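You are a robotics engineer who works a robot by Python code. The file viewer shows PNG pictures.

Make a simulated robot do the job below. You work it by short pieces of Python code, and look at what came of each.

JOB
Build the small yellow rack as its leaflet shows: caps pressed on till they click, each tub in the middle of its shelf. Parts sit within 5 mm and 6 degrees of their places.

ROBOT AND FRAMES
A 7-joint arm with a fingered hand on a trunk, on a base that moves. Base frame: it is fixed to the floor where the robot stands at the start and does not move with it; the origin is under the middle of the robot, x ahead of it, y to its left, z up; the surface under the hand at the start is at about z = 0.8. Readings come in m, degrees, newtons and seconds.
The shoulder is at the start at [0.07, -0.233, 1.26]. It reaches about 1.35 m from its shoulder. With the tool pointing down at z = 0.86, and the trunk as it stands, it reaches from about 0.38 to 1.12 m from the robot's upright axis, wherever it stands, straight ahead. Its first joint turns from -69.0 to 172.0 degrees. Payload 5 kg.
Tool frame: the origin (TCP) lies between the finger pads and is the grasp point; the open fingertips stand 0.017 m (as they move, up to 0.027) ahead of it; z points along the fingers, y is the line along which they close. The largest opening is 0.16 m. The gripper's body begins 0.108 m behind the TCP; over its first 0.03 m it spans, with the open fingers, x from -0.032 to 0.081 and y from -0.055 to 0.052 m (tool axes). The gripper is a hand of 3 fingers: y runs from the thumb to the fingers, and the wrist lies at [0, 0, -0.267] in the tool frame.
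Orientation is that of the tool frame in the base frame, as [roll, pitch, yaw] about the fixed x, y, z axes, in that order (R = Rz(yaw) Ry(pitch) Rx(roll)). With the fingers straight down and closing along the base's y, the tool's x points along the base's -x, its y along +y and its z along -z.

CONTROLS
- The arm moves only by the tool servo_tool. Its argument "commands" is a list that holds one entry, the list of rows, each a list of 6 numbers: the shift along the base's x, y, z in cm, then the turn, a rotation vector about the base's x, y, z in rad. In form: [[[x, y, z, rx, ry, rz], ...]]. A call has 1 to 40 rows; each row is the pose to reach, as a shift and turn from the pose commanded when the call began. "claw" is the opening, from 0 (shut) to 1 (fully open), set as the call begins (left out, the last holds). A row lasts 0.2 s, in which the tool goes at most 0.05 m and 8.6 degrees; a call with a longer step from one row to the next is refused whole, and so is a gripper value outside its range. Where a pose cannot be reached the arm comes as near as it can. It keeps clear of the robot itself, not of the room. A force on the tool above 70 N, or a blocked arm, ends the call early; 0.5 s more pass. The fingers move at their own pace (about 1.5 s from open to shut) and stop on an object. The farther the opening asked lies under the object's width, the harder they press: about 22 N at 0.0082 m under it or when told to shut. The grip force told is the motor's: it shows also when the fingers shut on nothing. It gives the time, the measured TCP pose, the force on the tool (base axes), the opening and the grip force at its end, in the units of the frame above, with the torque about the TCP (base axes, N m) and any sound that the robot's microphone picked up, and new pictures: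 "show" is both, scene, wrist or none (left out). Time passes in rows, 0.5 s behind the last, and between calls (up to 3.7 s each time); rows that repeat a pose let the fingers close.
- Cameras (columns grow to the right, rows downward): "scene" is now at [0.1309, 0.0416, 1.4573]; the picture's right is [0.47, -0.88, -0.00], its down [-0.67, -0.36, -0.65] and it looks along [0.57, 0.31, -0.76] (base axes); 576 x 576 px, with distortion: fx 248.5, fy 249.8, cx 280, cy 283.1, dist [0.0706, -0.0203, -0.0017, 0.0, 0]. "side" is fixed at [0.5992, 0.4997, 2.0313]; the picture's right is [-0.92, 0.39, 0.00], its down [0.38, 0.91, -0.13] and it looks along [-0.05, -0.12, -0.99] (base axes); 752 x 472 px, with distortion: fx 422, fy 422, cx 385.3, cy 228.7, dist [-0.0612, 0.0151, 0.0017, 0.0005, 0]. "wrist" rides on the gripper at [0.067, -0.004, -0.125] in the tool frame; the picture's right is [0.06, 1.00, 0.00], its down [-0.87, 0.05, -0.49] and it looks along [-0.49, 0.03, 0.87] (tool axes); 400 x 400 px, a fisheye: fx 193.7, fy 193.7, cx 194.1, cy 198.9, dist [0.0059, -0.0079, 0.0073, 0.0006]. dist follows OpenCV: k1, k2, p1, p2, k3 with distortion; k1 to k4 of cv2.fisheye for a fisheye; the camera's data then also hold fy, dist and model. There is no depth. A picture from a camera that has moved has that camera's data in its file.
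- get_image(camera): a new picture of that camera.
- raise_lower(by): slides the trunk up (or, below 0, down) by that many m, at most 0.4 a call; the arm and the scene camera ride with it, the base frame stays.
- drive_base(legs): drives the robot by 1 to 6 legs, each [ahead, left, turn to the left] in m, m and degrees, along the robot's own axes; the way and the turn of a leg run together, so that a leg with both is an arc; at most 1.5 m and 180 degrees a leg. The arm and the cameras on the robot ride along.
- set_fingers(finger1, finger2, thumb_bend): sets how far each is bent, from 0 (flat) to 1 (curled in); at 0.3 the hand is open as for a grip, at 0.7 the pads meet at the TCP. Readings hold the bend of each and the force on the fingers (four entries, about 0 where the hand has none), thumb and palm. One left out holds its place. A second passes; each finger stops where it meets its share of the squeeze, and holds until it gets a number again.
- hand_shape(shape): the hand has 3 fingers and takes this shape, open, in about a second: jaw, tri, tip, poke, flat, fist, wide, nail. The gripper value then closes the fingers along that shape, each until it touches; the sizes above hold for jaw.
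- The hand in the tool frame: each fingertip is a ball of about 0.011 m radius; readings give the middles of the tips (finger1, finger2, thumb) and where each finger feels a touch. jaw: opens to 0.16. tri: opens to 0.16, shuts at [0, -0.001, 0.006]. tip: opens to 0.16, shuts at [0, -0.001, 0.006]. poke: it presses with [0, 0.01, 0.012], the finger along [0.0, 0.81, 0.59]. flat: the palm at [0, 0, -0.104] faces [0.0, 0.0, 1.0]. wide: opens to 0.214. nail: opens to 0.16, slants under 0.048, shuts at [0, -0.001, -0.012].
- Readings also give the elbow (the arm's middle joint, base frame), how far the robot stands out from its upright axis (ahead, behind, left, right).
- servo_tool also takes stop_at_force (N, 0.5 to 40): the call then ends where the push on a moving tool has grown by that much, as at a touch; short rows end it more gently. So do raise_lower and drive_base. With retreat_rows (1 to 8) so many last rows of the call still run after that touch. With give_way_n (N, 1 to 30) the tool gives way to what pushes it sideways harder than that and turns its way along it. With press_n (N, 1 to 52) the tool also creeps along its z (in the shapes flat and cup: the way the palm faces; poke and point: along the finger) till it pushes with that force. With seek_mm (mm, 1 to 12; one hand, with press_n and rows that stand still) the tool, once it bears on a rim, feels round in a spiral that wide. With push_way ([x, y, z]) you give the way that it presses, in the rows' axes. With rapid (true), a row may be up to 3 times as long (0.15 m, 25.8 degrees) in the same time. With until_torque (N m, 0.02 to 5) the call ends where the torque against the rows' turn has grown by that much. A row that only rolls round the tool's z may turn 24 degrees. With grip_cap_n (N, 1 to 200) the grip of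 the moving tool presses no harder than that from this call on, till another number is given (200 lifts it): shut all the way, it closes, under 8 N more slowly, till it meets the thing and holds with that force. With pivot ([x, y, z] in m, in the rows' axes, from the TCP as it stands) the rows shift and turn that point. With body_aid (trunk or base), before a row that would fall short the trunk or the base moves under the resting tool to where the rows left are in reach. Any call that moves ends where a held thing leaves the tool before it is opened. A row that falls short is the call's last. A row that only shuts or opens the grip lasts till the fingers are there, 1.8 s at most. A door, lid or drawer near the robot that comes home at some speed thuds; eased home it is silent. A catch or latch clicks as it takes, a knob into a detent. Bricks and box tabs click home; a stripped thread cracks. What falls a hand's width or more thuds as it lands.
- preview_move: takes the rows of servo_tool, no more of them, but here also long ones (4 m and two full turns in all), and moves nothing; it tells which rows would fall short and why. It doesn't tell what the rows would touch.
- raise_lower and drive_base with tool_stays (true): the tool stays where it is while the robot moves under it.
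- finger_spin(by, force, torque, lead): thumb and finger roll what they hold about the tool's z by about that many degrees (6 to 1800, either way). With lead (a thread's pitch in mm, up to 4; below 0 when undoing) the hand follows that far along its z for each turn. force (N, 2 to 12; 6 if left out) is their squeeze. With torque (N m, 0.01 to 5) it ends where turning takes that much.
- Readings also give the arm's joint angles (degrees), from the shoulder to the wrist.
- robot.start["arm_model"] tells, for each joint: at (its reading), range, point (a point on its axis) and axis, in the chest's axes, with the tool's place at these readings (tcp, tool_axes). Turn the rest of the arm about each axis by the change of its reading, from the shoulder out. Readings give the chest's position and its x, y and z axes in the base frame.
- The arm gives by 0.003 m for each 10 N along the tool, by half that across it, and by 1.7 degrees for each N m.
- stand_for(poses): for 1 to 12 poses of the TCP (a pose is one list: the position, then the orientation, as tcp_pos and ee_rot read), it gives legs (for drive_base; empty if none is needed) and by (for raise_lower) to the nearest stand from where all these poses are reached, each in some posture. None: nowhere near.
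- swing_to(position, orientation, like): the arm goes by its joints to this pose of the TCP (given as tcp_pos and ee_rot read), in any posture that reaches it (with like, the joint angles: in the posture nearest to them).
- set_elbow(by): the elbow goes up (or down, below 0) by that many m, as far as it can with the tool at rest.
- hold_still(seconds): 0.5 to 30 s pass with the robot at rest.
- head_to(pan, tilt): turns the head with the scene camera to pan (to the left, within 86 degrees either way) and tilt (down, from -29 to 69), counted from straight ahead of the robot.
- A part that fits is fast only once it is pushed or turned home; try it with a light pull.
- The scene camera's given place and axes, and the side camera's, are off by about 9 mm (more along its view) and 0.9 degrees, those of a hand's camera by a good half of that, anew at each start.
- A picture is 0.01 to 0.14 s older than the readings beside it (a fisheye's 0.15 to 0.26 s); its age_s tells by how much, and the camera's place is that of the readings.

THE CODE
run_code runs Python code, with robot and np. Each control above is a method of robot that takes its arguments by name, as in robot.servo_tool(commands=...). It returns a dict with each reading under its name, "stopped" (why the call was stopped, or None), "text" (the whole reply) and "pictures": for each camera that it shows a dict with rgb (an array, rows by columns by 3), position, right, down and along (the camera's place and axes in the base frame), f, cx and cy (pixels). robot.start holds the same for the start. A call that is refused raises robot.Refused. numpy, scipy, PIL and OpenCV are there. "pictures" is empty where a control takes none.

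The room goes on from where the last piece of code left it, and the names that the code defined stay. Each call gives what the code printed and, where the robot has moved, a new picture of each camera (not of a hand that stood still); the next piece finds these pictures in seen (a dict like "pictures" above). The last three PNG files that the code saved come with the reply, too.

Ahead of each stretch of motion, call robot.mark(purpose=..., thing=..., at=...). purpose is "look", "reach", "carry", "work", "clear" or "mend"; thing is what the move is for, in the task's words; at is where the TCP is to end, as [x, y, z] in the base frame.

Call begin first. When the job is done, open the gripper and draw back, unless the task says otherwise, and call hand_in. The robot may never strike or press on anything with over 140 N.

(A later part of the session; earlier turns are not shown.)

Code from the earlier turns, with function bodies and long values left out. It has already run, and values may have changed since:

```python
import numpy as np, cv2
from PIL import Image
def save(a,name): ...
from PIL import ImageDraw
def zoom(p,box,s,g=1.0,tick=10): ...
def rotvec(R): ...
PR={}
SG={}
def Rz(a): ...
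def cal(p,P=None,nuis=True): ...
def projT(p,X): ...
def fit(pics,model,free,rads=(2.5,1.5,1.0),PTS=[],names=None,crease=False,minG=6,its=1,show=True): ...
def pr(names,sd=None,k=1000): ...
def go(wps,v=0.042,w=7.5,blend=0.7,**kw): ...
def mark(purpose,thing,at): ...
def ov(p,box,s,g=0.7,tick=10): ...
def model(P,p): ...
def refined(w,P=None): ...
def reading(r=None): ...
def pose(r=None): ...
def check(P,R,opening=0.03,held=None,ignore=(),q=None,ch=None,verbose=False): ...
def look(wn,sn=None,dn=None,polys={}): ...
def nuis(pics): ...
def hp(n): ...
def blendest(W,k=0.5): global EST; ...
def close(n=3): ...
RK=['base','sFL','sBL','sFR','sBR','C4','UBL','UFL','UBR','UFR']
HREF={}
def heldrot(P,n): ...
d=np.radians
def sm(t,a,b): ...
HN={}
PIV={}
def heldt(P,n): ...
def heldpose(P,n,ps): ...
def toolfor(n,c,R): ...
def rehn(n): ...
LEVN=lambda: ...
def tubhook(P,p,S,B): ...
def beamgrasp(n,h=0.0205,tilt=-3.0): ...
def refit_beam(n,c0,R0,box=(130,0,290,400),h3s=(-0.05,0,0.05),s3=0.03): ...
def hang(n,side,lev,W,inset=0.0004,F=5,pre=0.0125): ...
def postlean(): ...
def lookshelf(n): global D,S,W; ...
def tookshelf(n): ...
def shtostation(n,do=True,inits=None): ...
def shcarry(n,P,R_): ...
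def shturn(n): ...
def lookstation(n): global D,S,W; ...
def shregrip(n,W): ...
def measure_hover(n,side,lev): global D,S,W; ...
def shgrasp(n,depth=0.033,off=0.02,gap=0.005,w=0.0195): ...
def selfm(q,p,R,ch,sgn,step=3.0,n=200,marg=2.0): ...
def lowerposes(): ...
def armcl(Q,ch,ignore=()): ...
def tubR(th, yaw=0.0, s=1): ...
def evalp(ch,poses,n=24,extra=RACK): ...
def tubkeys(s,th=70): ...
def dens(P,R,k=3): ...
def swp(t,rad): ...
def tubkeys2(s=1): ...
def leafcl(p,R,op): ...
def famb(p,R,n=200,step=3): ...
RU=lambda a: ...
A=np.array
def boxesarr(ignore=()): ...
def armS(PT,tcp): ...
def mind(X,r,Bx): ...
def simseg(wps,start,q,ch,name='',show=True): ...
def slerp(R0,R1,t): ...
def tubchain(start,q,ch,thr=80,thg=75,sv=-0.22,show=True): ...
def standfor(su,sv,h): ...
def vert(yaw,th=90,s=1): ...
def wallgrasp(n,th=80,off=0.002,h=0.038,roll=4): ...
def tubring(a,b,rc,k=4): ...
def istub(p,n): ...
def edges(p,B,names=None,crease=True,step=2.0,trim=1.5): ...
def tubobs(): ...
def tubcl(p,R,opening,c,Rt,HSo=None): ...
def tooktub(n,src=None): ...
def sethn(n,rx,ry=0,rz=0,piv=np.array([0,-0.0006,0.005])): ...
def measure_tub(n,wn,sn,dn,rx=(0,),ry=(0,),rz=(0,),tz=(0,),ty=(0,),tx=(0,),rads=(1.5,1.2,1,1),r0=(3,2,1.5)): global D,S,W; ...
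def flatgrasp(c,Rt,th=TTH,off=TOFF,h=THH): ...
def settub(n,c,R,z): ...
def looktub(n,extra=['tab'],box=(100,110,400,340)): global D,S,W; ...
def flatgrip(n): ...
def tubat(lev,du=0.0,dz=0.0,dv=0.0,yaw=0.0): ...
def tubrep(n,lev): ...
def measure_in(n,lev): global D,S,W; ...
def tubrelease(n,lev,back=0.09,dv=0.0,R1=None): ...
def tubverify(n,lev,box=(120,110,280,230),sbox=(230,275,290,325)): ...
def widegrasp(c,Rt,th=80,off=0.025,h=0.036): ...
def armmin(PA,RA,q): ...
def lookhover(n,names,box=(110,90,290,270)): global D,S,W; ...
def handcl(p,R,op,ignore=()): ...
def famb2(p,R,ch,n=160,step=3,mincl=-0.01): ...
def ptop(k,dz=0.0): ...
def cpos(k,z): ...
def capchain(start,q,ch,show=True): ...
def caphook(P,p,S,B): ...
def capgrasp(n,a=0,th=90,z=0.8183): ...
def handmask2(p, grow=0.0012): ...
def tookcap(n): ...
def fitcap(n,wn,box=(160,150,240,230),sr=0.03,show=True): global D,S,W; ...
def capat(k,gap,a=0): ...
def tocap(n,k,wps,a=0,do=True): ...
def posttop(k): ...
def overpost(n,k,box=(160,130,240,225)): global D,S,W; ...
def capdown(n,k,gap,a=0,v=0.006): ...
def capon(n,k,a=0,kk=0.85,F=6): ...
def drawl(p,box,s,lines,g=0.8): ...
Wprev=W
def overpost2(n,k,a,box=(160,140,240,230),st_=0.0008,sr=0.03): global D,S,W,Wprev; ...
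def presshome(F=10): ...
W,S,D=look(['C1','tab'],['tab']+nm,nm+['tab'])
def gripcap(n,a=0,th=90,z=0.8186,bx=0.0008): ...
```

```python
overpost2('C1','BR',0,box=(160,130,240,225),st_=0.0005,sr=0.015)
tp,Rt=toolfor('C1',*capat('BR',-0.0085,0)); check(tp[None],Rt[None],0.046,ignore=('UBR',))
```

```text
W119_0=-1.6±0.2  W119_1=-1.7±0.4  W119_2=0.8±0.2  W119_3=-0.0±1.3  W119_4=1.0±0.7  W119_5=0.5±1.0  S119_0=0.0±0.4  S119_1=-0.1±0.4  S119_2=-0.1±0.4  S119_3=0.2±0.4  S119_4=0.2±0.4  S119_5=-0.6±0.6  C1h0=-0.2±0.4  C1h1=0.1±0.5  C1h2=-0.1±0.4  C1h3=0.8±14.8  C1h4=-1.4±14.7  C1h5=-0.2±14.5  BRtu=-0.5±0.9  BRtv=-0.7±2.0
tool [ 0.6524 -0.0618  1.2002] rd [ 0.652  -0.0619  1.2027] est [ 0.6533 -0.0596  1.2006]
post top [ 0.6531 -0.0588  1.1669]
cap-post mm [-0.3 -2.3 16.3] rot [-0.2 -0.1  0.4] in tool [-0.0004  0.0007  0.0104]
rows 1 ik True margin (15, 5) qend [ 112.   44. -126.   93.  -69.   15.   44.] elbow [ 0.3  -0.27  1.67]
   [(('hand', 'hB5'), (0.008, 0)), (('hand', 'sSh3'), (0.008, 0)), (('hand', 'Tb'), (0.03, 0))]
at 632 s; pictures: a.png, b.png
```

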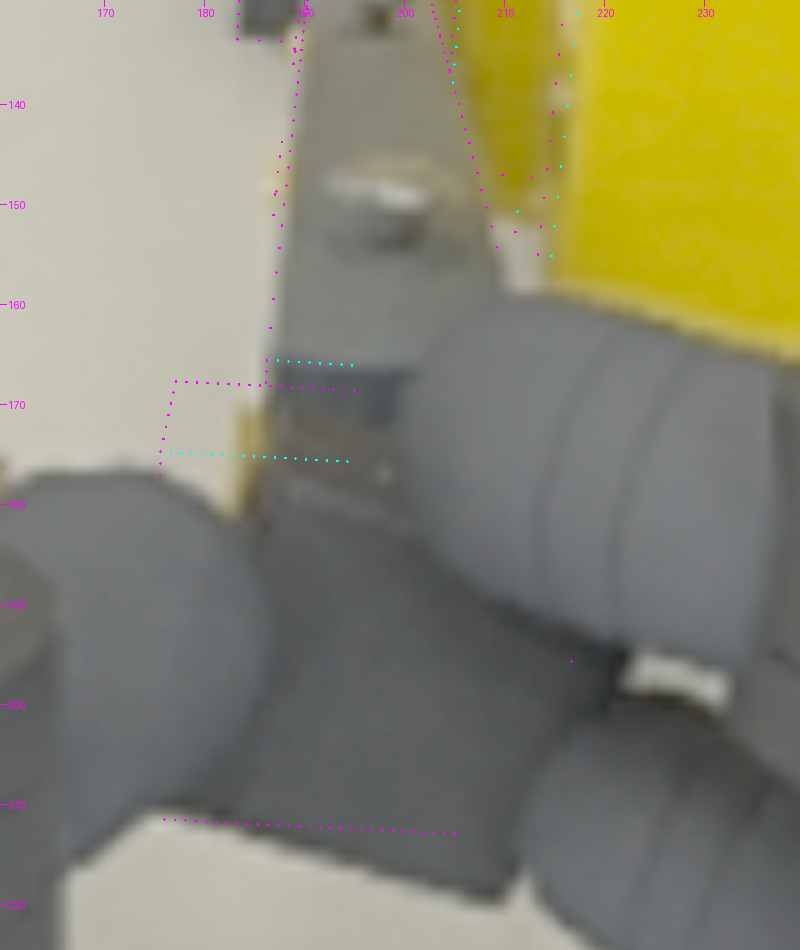

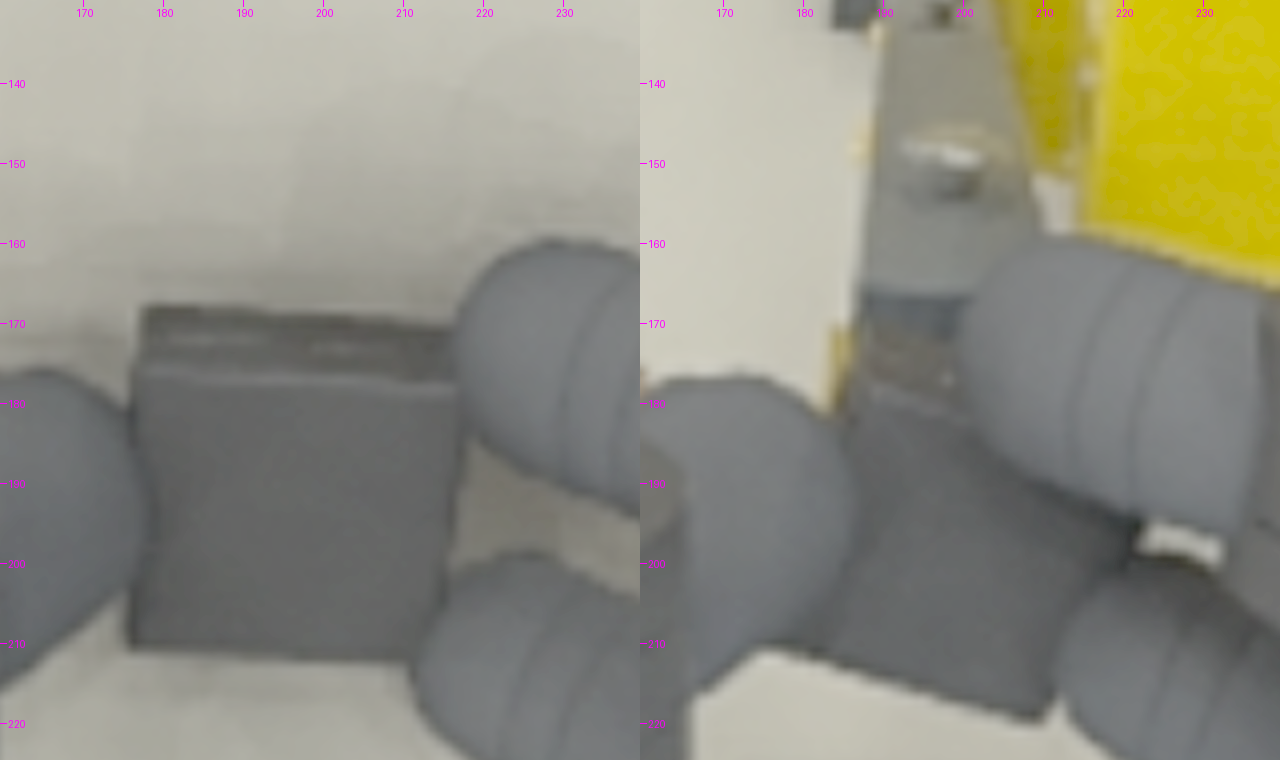

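```python
n='C1'
R0c=HN[n][1].copy(); HN[n]=(A([-0.0057,0.0029,0.0104]),Rz(d(15))@R0c); sethn(n,0)
for i in range(3): SG[f'{n}h{i}']=(0,0.002); SG[f'{n}h{i+3}']=(0,0.08)
save(ov(W,(160,150,240,230),11,0.4),'a.png')
sd=fit([W],model,hp(n),(3,2,1.5,1,1),show=False,minG=4,crease=True); pr(hp(n),sd)
print(heldt(PR,n).round(4),np.degrees(rotvec(heldrot(PR,n)@R0c.T)).round(1))
save(ov(W,(160,150,240,230),11,0.4),'b.png')
z=zoom(W,(165,160,230,225),14,1.0).astype(float); z=np.clip((z-15)*4.0,0,255).astype(np.uint8); save(z,'c.png')
```

```text
C1h0=1.2±1.1  C1h1=-0.2±0.4  C1h2=0.8±1.7  C1h3=-39.7±36.6  C1h4=4.5±63.7  C1h5=-14.6±27.4
[-0.0044  0.003   0.011 ] [-2.2  0.6 14.2]
at 632 s; pictures: a.png, b.png, c.png
```

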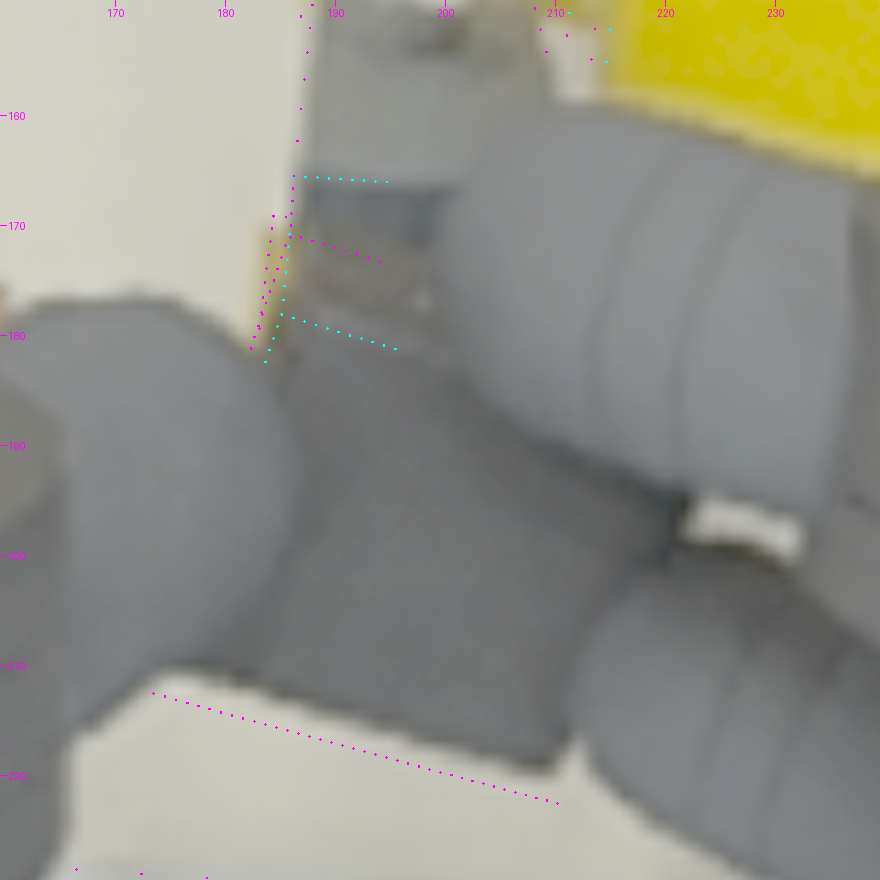

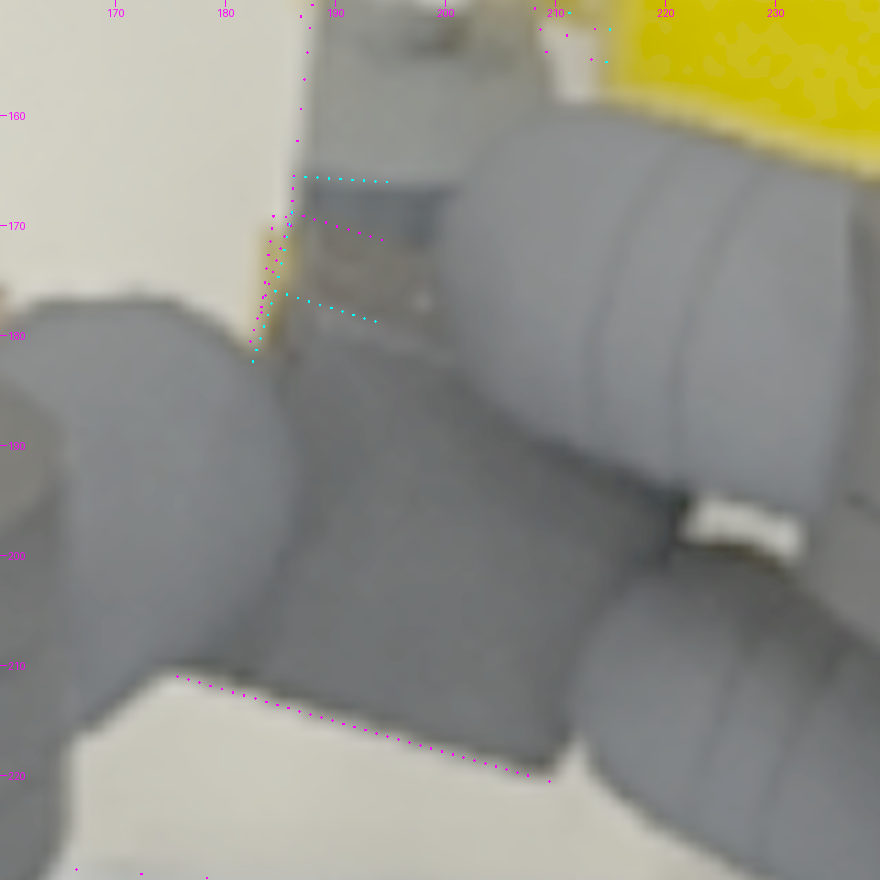

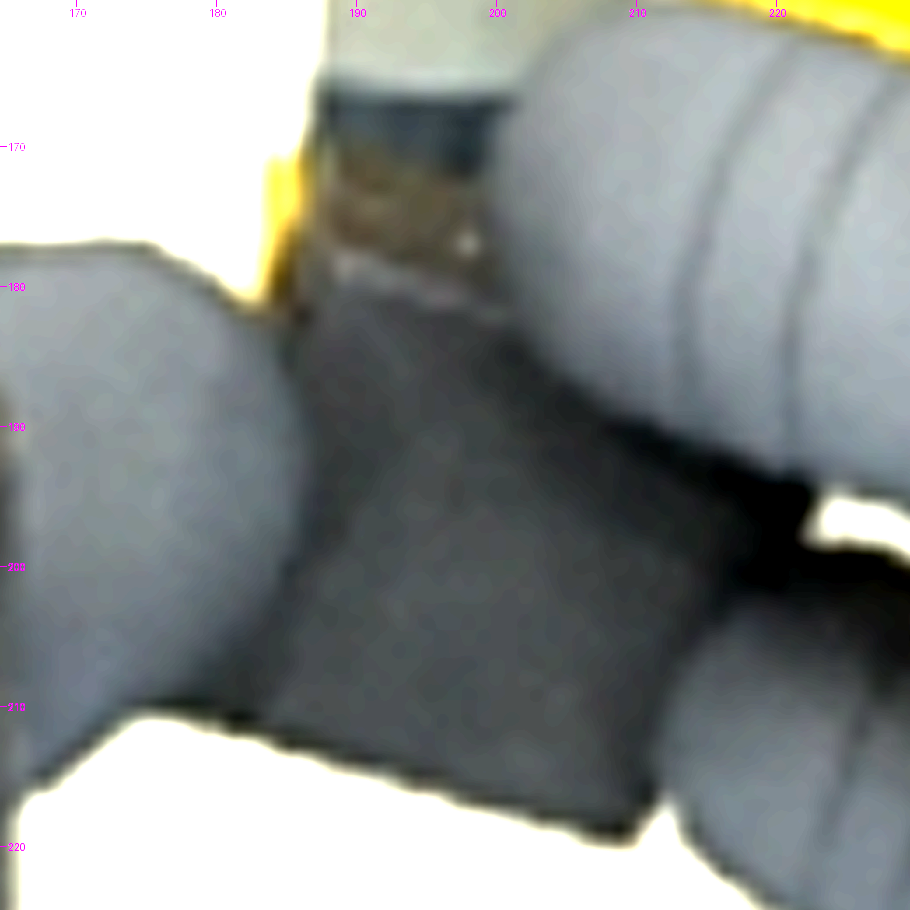

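```python
def capwire(p,n,box,s,gain=4.0):
    z=zoom(p,box,s,1.0).astype(float); z=np.clip((z-15)*gain,0,255).astype(np.uint8); im=Image.fromarray(z); dr=ImageDraw.Draw(im)
    c,R=heldpose(PR,n,p['pose']); h=A([PR['cW'],PR['cW'],PR['cH']])/2; q=cal(p)
    V=A([[i,j,k] for i in(-1,1) for j in(-1,1) for k in(-1,1)])
    for a in V:
        for b in V:
            if (a!=b).sum()==1 and tuple(a)<tuple(b):
                uv=projT(q,c+np.linspace(a*h,b*h,14)@R.T)
                for x,y in uv:
                    X=(x-box[0]+.5)*s-.5;Y=(y-box[1]+.5)*s-.5; dr.ellipse((X-1,Y-1,X+1,Y+1),fill=(255,0,255) if a[2]+b[2]==2 else (0,255,0))
    return np.array(im)
save(capwire(W,'C1',(165,160,230,225),14),'a.png')
z=zoom(S,(250,195,290,235),22,0.6); save(z,'b.png'); save(ov(S,(250,195,290,235),22,0.6),'c.png')
```

```text
at 632 s; pictures: a.png, b.png, c.png
```

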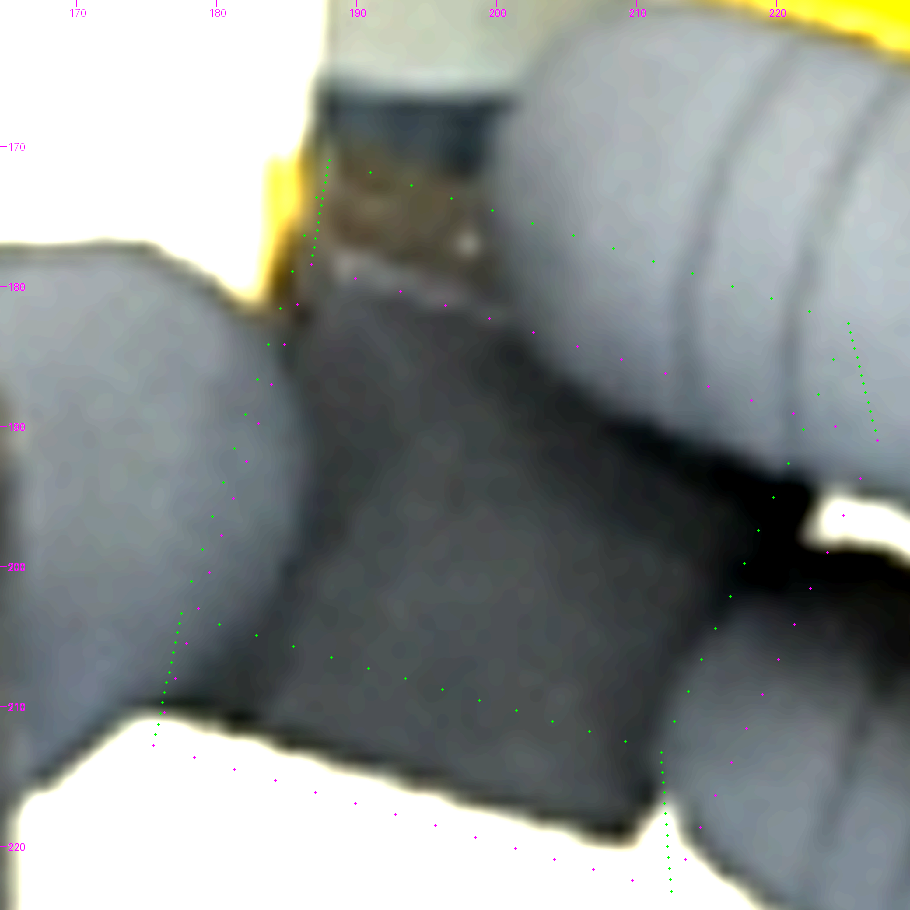

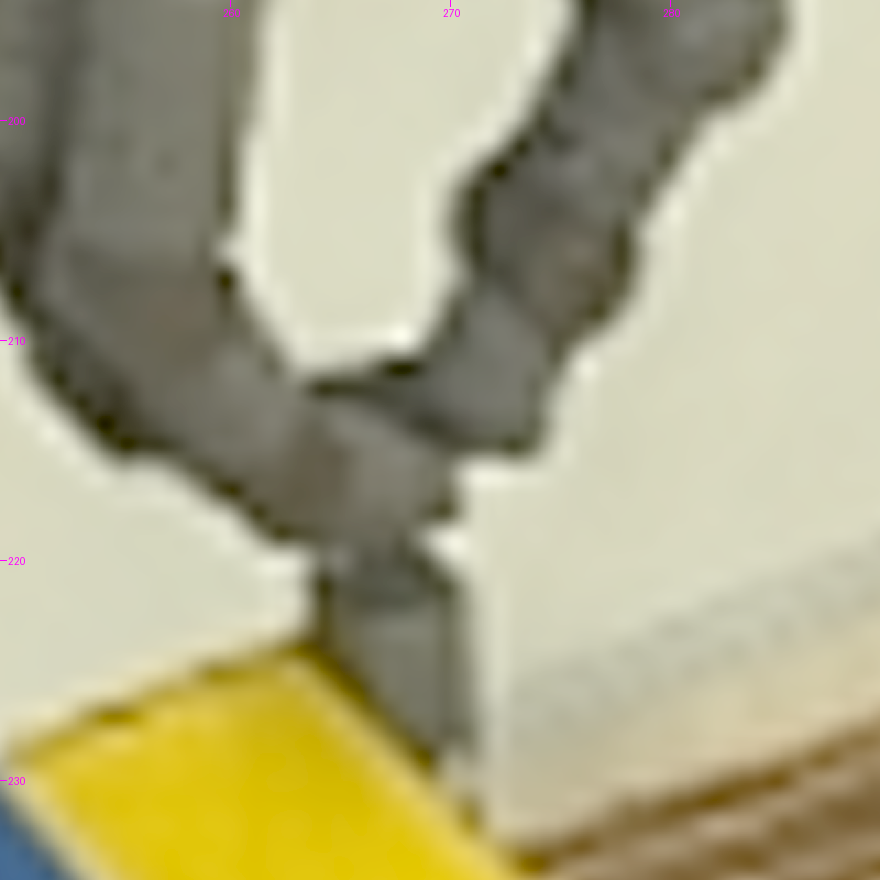

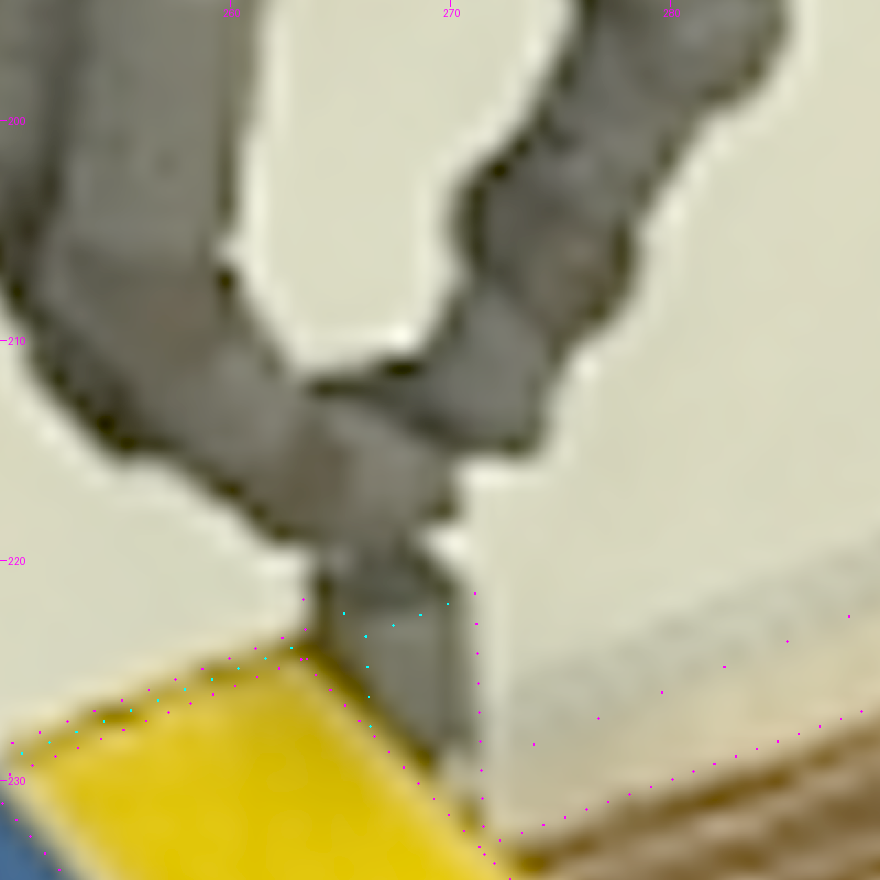

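```python
def capwire(p,n,box,s,gain=4.0):
    z=zoom(p,box,s,1.0).astype(float); z=np.clip((z-15)*gain,0,255).astype(np.uint8) if gain else zoom(p,box,s,0.45); im=Image.fromarray(z); dr=ImageDraw.Draw(im)
    c,R=heldpose(PR,n,p['pose']); h=A([PR['cW'],PR['cW'],PR['cH']])/2; q=cal(p,nuis=False)
    V=A([[i,j,k] for i in(-1,1) for j in(-1,1) for k in(-1,1)])
    for a in V:
        for b in V:
            if (a!=b).sum()==1 and tuple(a)<tuple(b):
                uv=projT(q,c+np.linspace(a*h,b*h,14)@R.T)
                for x,y in uv:
                    X=(x-box[0]+.5)*s-.5;Y=(y-box[1]+.5)*s-.5; dr.ellipse((X-1,Y-1,X+1,Y+1),fill=(255,0,255) if a[2]+b[2]==2 else (0,255,0))
    return np.array(im)
from scipy.optimize import least_squares
def capman(p,n,feat,prior):
    # feat: list of (edge key, pixel list); edges given in cap axes where x is along table u (a=0)
    q=cal(p,nuis=False); h=A([PR['cW'],PR['cW'],PR['cH']])/2
    E={'back':([1,-1,1],[1,1,1]),'left':([-1,-1,1],[1,-1,1]),'right':([-1,1,1],[1,1,1]),'fbot':([-1,-1,-1],[-1,1,-1]),'ftop':([-1,-1,1],[-1,1,1]),'lvert':([-1,-1,-1],[-1,-1,1]),'lbot':([-1,-1,-1],[1,-1,-1])}
    names=hp(n)
    def res(x,full=False):
        Pp=dict(PR); Pp.update(zip(names,x)); c,R=heldpose(Pp,n,p['pose']); out=[]
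        for k,pts,off,sg in feat:
            a,b=projT(q,c+(A(E[k])*h)@R.T); t=(b-a)/np.linalg.norm(b-a); nn=A([-t[1],t[0]]); r=(A(pts)-a)@nn-off
            if full: print(k,r.round(2))
            out+=list(r/sg)
        return np.r_[out,x/A(prior)]
    return res,names
Wl=Wprev; sv=(HN[n],{k:PR[k] for k in hp(n)},HREF[n],PIV[n])
def edgepts(p,a,b,m=4,hw=2.5):
    g=p['rgb'].astype(float).mean(2)**0.5; a=A(a,float);b=A(b,float); t=(b-a)/np.linalg.norm(b-a); nn=A([-t[1],t[0]]); out=[]
    from scipy.ndimage import map_coordinates as mc
    for s in np.linspace(0,1,m):
        o=a+(b-a)*s; ts=np.linspace(-hw,hw,51); v=np.mean([mc(g,(o+t*e+ts[:,None]*nn)[:,::-1].T,order=3) for e in(-.5,0,.5)],0); dv=np.abs(np.gradient(v)); k=dv.argmax(); out.append(o+ts[k]*nn)
    return A(out)
print('now back',edgepts(W,(177,211),(207,219.4),6).round(1).tolist()); print('now right',edgepts(W,(222.6,195.7),(222.2,197),2,2).round(1).tolist(),edgepts(W,(211.3,217.7),(210.6,218.7),2,1.2).round(1).tolist())
print('lvl back',edgepts(Wl,(178,211),(208,212.4),6).round(1).tolist()); print('lvl right',edgepts(Wl,(217.4,188),(216.2,198),3,2).round(1).tolist())
save(capwire(W,'C1',(165,160,230,225),14,0),'a.png')
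```

```text
now back [[177.0, 211.1], [183.0, 212.6], [188.9, 214.7], [194.9, 216.4], [201.0, 217.8], [206.8, 220.0]]
now right [[222.8, 195.7], [222.0, 196.9]] [[211.2, 217.6], [210.6, 218.7]]
lvl back [[178.0, 211.2], [184.0, 211.4], [190.0, 212.3], [196.0, 212.4], [202.0, 212.5], [208.0, 212.6]]
lvl right [[217.8, 188.0], [216.6, 193.0], [216.4, 198.0]]
at 632 s; pictures: a.png
```

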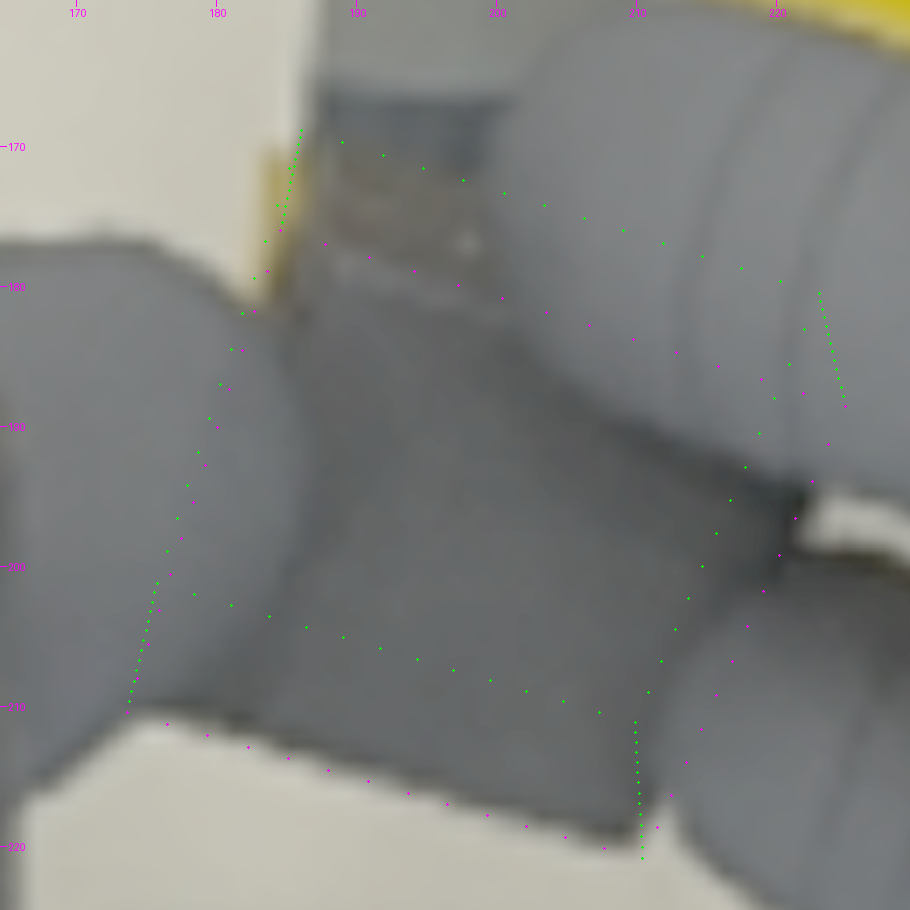

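```python
n='C1'
back=edgepts(W,(177,211),(207,219.4),8); right=[[222.8,195.7],[222.0,196.9],[211.2,217.6],[210.6,218.7]]
feat=[('back',back,0,0.3),('right',right,0,0.4),('fbot',[[189,170.4],[193,171.5],[198,173.0]],0.5,0.5),('ftop',[[189.5,178.5],[193,179.5],[196.5,180.6],[200,182]],1.4,0.4),('lvert',[[186.8,173],[186.2,177]],-0.7,0.6)]
res,names=capman(W,n,feat,[0.002,0.002,0.0008,0.06,0.06,0.1])
s=least_squares(res,np.zeros(6),x_scale=[1e-3]*3+[0.02]*3); res(s.x,True); sd=np.sqrt(np.diag(np.linalg.inv(s.jac.T@s.jac)))
PR.update(zip(names,s.x)); print(heldt(PR,n).round(4),np.degrees(rotvec(heldrot(PR,n)@R0c.T)).round(1),(sd[:3]*1000).round(1),np.degrees(sd[3:]).round(1))
save(capwire(W,'C1',(165,160,230,225),14,0),'a.png')
```

```text
back [-0.02 -0.09 -0.05 -0.12  0.12  0.05 -0.21  0.02]
right [-0.41 -0.23  0.16  0.21]
fbot [0.61 0.36 0.16]
ftop [ 0.02 -0.15 -0.22 -0.  ]
lvert [0.18 0.42]
[-0.0043  0.0029  0.011 ] [ 0.1  0.8 16.5] [0.3 0.2 0.6] [1.1 0.7 0.5]
at 632 s; pictures: a.png
```

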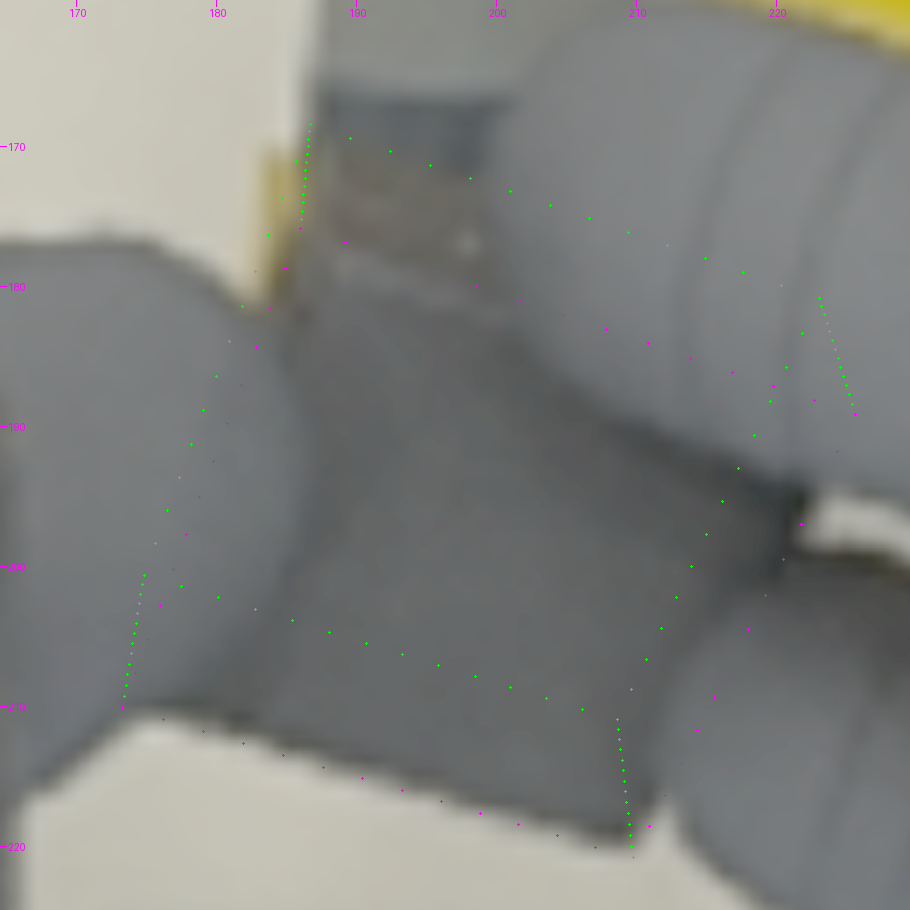

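```python
rehn('C1'); tp,Rt=toolfor('C1',*capat('BR',-0.0085,0)); check(tp[None],Rt[None],0.046,ignore=('UBR',))
blendest(W,1.0); t,Rp=posttop('BR'); Rc=Rz(np.arctan2(Rp[1,0],Rp[0,0])); tp,Rt=toolfor('C1',t+[0,0,0.003+PR['cH']/2],Rc); p,R=pose(); print(((tp-p)*1000).round(1),np.degrees(rotvec(Rt@R.T)).round(1))
mark('carry','cap',tp-[0,0,0.012]); r=go([(tp+[0,0,0.007],Rt,0.005),(tp,Rt,0.004)],w=5,blend=0.5); print(r['touch'],r['finger forces'],r['fingertips'])
```

```text
rows 1 ik True margin (17, 5) qend [ 114.   44. -128.   95.  -67.   15.   29.] elbow [ 0.3  -0.27  1.68]
   [(('hand', 'hB5'), (0.008, 0)), (('hand', 'sSh3'), (0.008, 0)), (('hand', 'Tb'), (0.031, 0))]
[ -2.7  -1.1 -12.8] [ 0.3 -0.8 16.1]
t 633.9 tcpT [ 0.6486 -0.0607  1.1883] rot [179.8, 0.9, -142.7] F [-0.1 -0.5 -0.6] M [-0.   -0.01  0.  ] w 0.0174 g 21.8 q [115.0, 44.3, -127.8, 95.5, -67.8, 15.0, 29.5] chz 1.5337 stopped None
[[0.0066, 0.0078, 0.0054], [-0.0132, 0.0157, 0.0054], [-0.0019, -0.0111, 0.0044]] [1.8, 17.8, 0.0, 0.0, 17.4, 0.0] [[0.0157, 0.0109, 0.0042], [-0.0145, 0.0216, 0.0067], [-0.0004, -0.0184, 0.0041]]
at 634 s; pictures: scene, wrist, side
```

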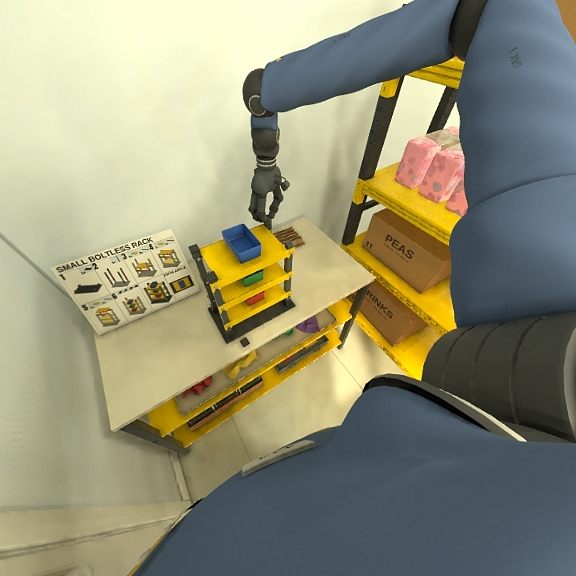

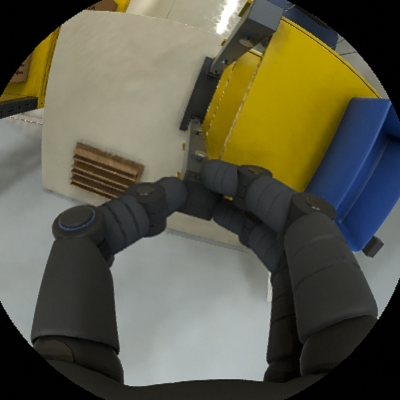

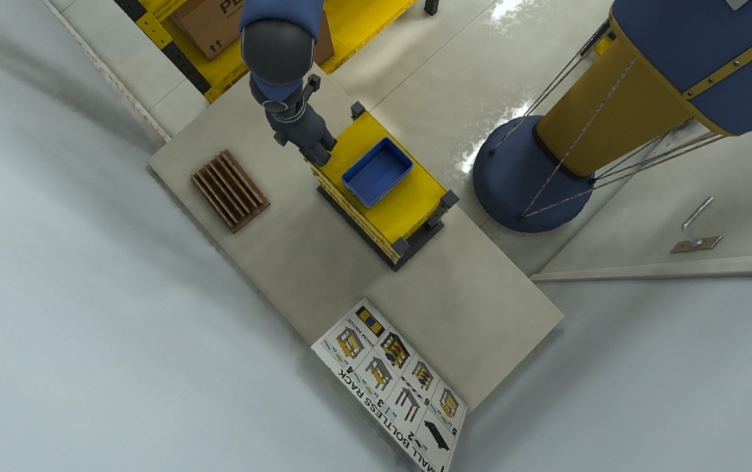

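```python
def overpost3(n,k,a,box=(160,130,240,225)):
    global W,S,D,Wprev
    Wprev=W; nm=RK+LEVN(); W,S,D=look(nm+['Sh3'],nm+['tab'],nm); handmask2(W)
    for i in range(3): SG[f"{W['id']}_{i}"]=(0,0.002)
    fit([W,S],model,nuis([W,S]),(3,2,1.5),show=False,minG=10,crease=True)
    for s in ('tu','tv'): SG[k+s]=(PR[k+s],0.004)
    fr=nuis([W,S])+[k+'tu',k+'tv']; sd=fit([W,S,D],model,fr,(1.5,1.2,1,1),show=False,minG=5,crease=True); pr(fr,sd)
    c,R=heldpose(PR,n,refined(W)); t,Rp=posttop(k); print('tool',refined(W)[0].round(4),'rd',reading()[0].round(4),'est',pose()[0].round(4)); print('post top',t.round(4)); print('cap-post mm',((c-t-[0,0,PR['cH']/2])*1000).round(1),'rot',np.degrees(rotvec(R@Rz(d(-a))@Rp.T)).round(1),'in tool',heldt(PR,n).round(4))
    save(ov(W,box,10,0.5),'a.png'); save(capwire(W,n,(165,160,230,225),14,0),'b.png'); save(ov(W,(100,0,400,260),3.3,0.6,tick=50),'c.png')
overpost3('C1','BR',0)
```

```text
W120_0=-0.8±0.3  W120_1=0.1±0.6  W120_2=1.9±0.4  W120_3=-1.1±1.1  W120_4=1.0±0.9  W120_5=-0.2±1.1  S120_0=0.0±0.4  S120_1=-0.1±0.4  S120_2=-0.1±0.4  S120_3=0.2±0.4  S120_4=0.2±0.4  S120_5=-0.5±0.6  BRtu=-0.3±1.1  BRtv=-3.6±2.7
tool [ 0.6501 -0.0597  1.1868] rd [ 0.6486 -0.0607  1.1883] est [ 0.6497 -0.0629  1.1874]
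post top [ 0.652  -0.0588  1.1669]
cap-post mm [1.5 3.3 2.4] rot [ 0.2  0.  -0.5] in tool [-0.0043  0.0029  0.011 ]
at 634 s; pictures: a.png, b.png, c.png
```

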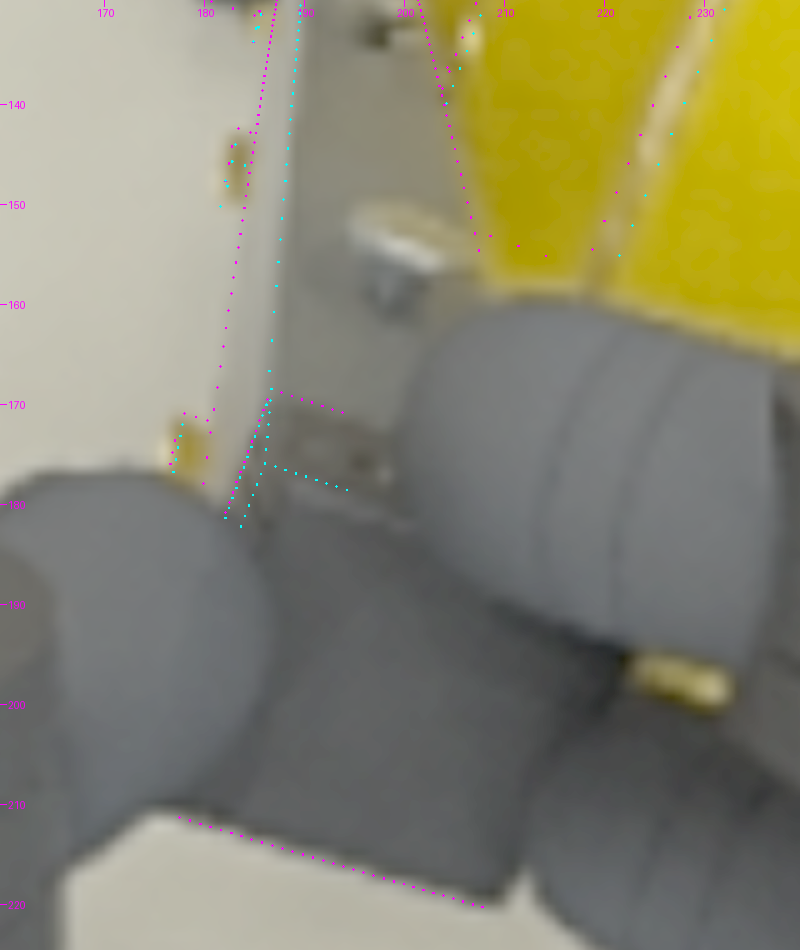

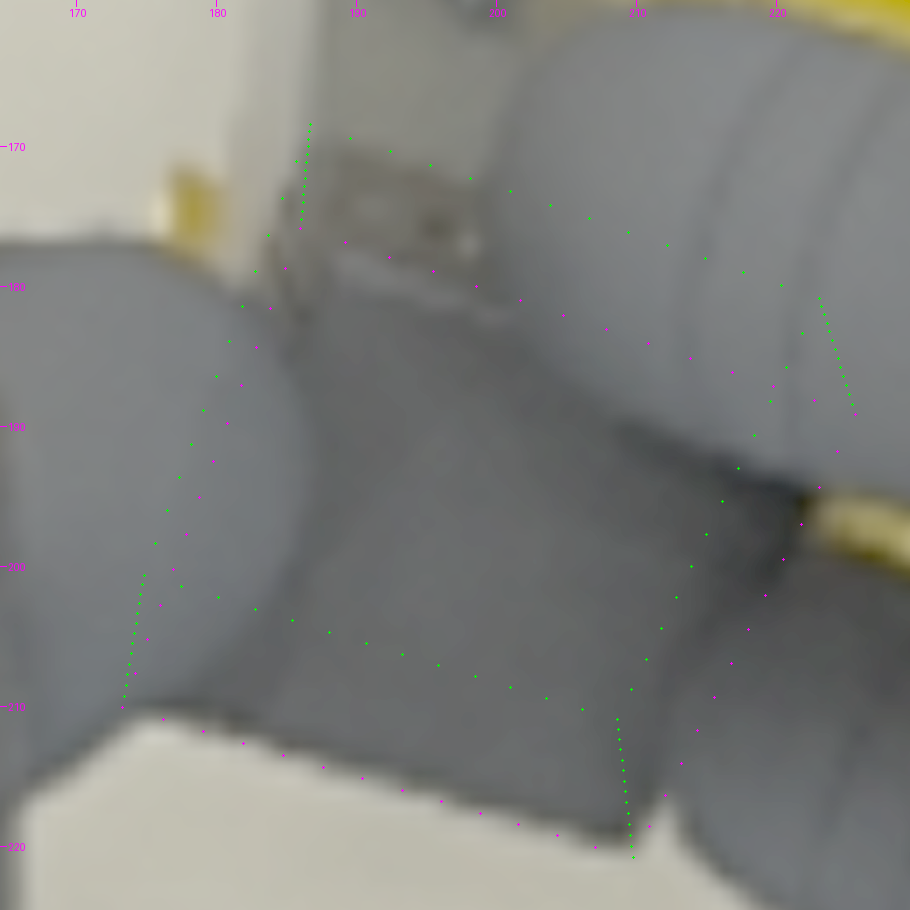

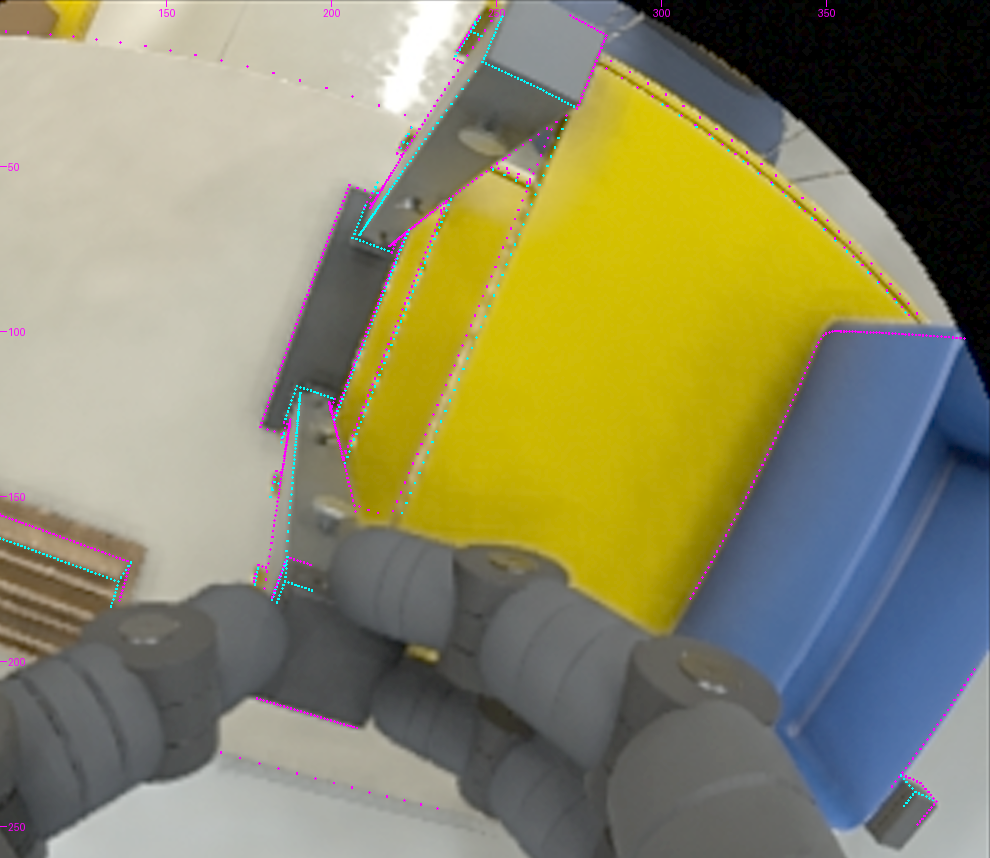

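```python
blendest(W,1.0); p,R=pose(); tp=p+[-0.0007,-0.0029,-0.0003]; mark('carry','cap',tp-[0,0,0.010]); r=go([(tp,Rz(d(0.4))@R,0.001)],blend=0)
```

```text
t 634.8 tcpT [ 0.6495 -0.0645  1.1864] rot [179.7, 0.8, -142.2] F [0.8 0.2 0.3] M [-0.04  0.    0.02] w 0.0172 g 22.5 q [114.9, 44.5, -127.9, 95.3, -67.7, 15.1, 28.6] chz 1.5336 stopped None
at 635 s; pictures: scene, wrist, side
```

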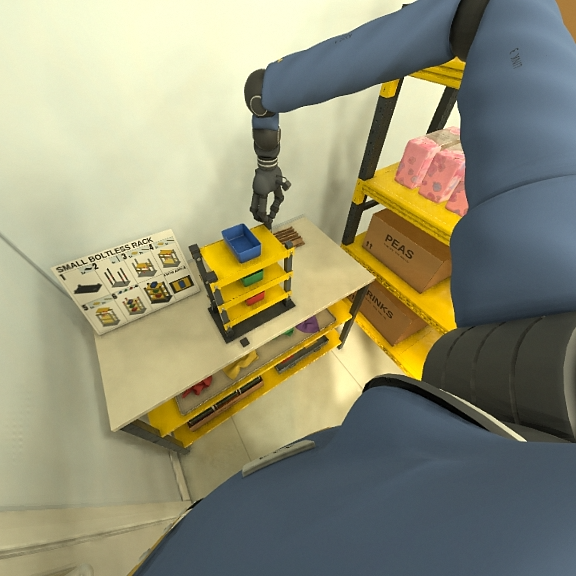

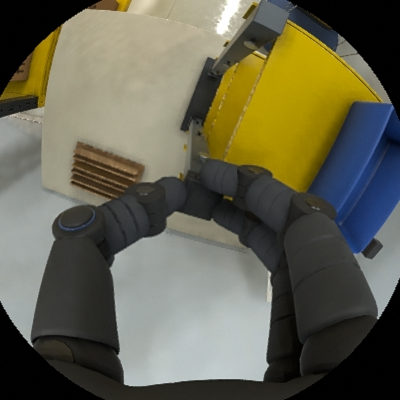

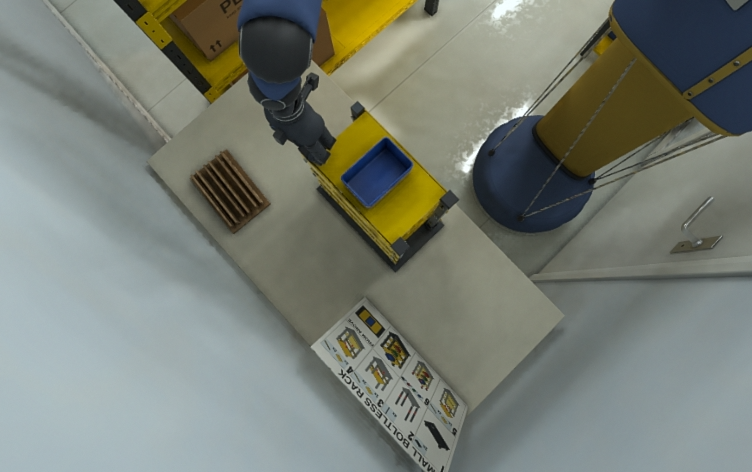

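```python
PR['BRtv']=-0.001; overpost3('C1','BR',0)
```

```text
W121_0=-0.2±0.3  W121_1=0.4±0.6  W121_2=-0.2±0.4  W121_3=-1.7±1.2  W121_4=0.9±0.9  W121_5=-0.4±1.1  S121_0=0.1±0.4  S121_1=0.1±0.4  S121_2=-0.0±0.4  S121_3=0.2±0.4  S121_4=0.2±0.4  S121_5=-0.4±0.6  BRtu=-0.1±1.6  BRtv=-1.8±2.8
tool [ 0.6505 -0.0629  1.1871] rd [ 0.6495 -0.0645  1.1864] est [ 0.6494 -0.0626  1.1865]
post top [ 0.6527 -0.0589  1.1669]
cap-post mm [1.2 0.2 2.7] rot [0.3 0.1 0. ] in tool [-0.0043  0.0029  0.011 ]
at 635 s; pictures: a.png, b.png, c.png
```

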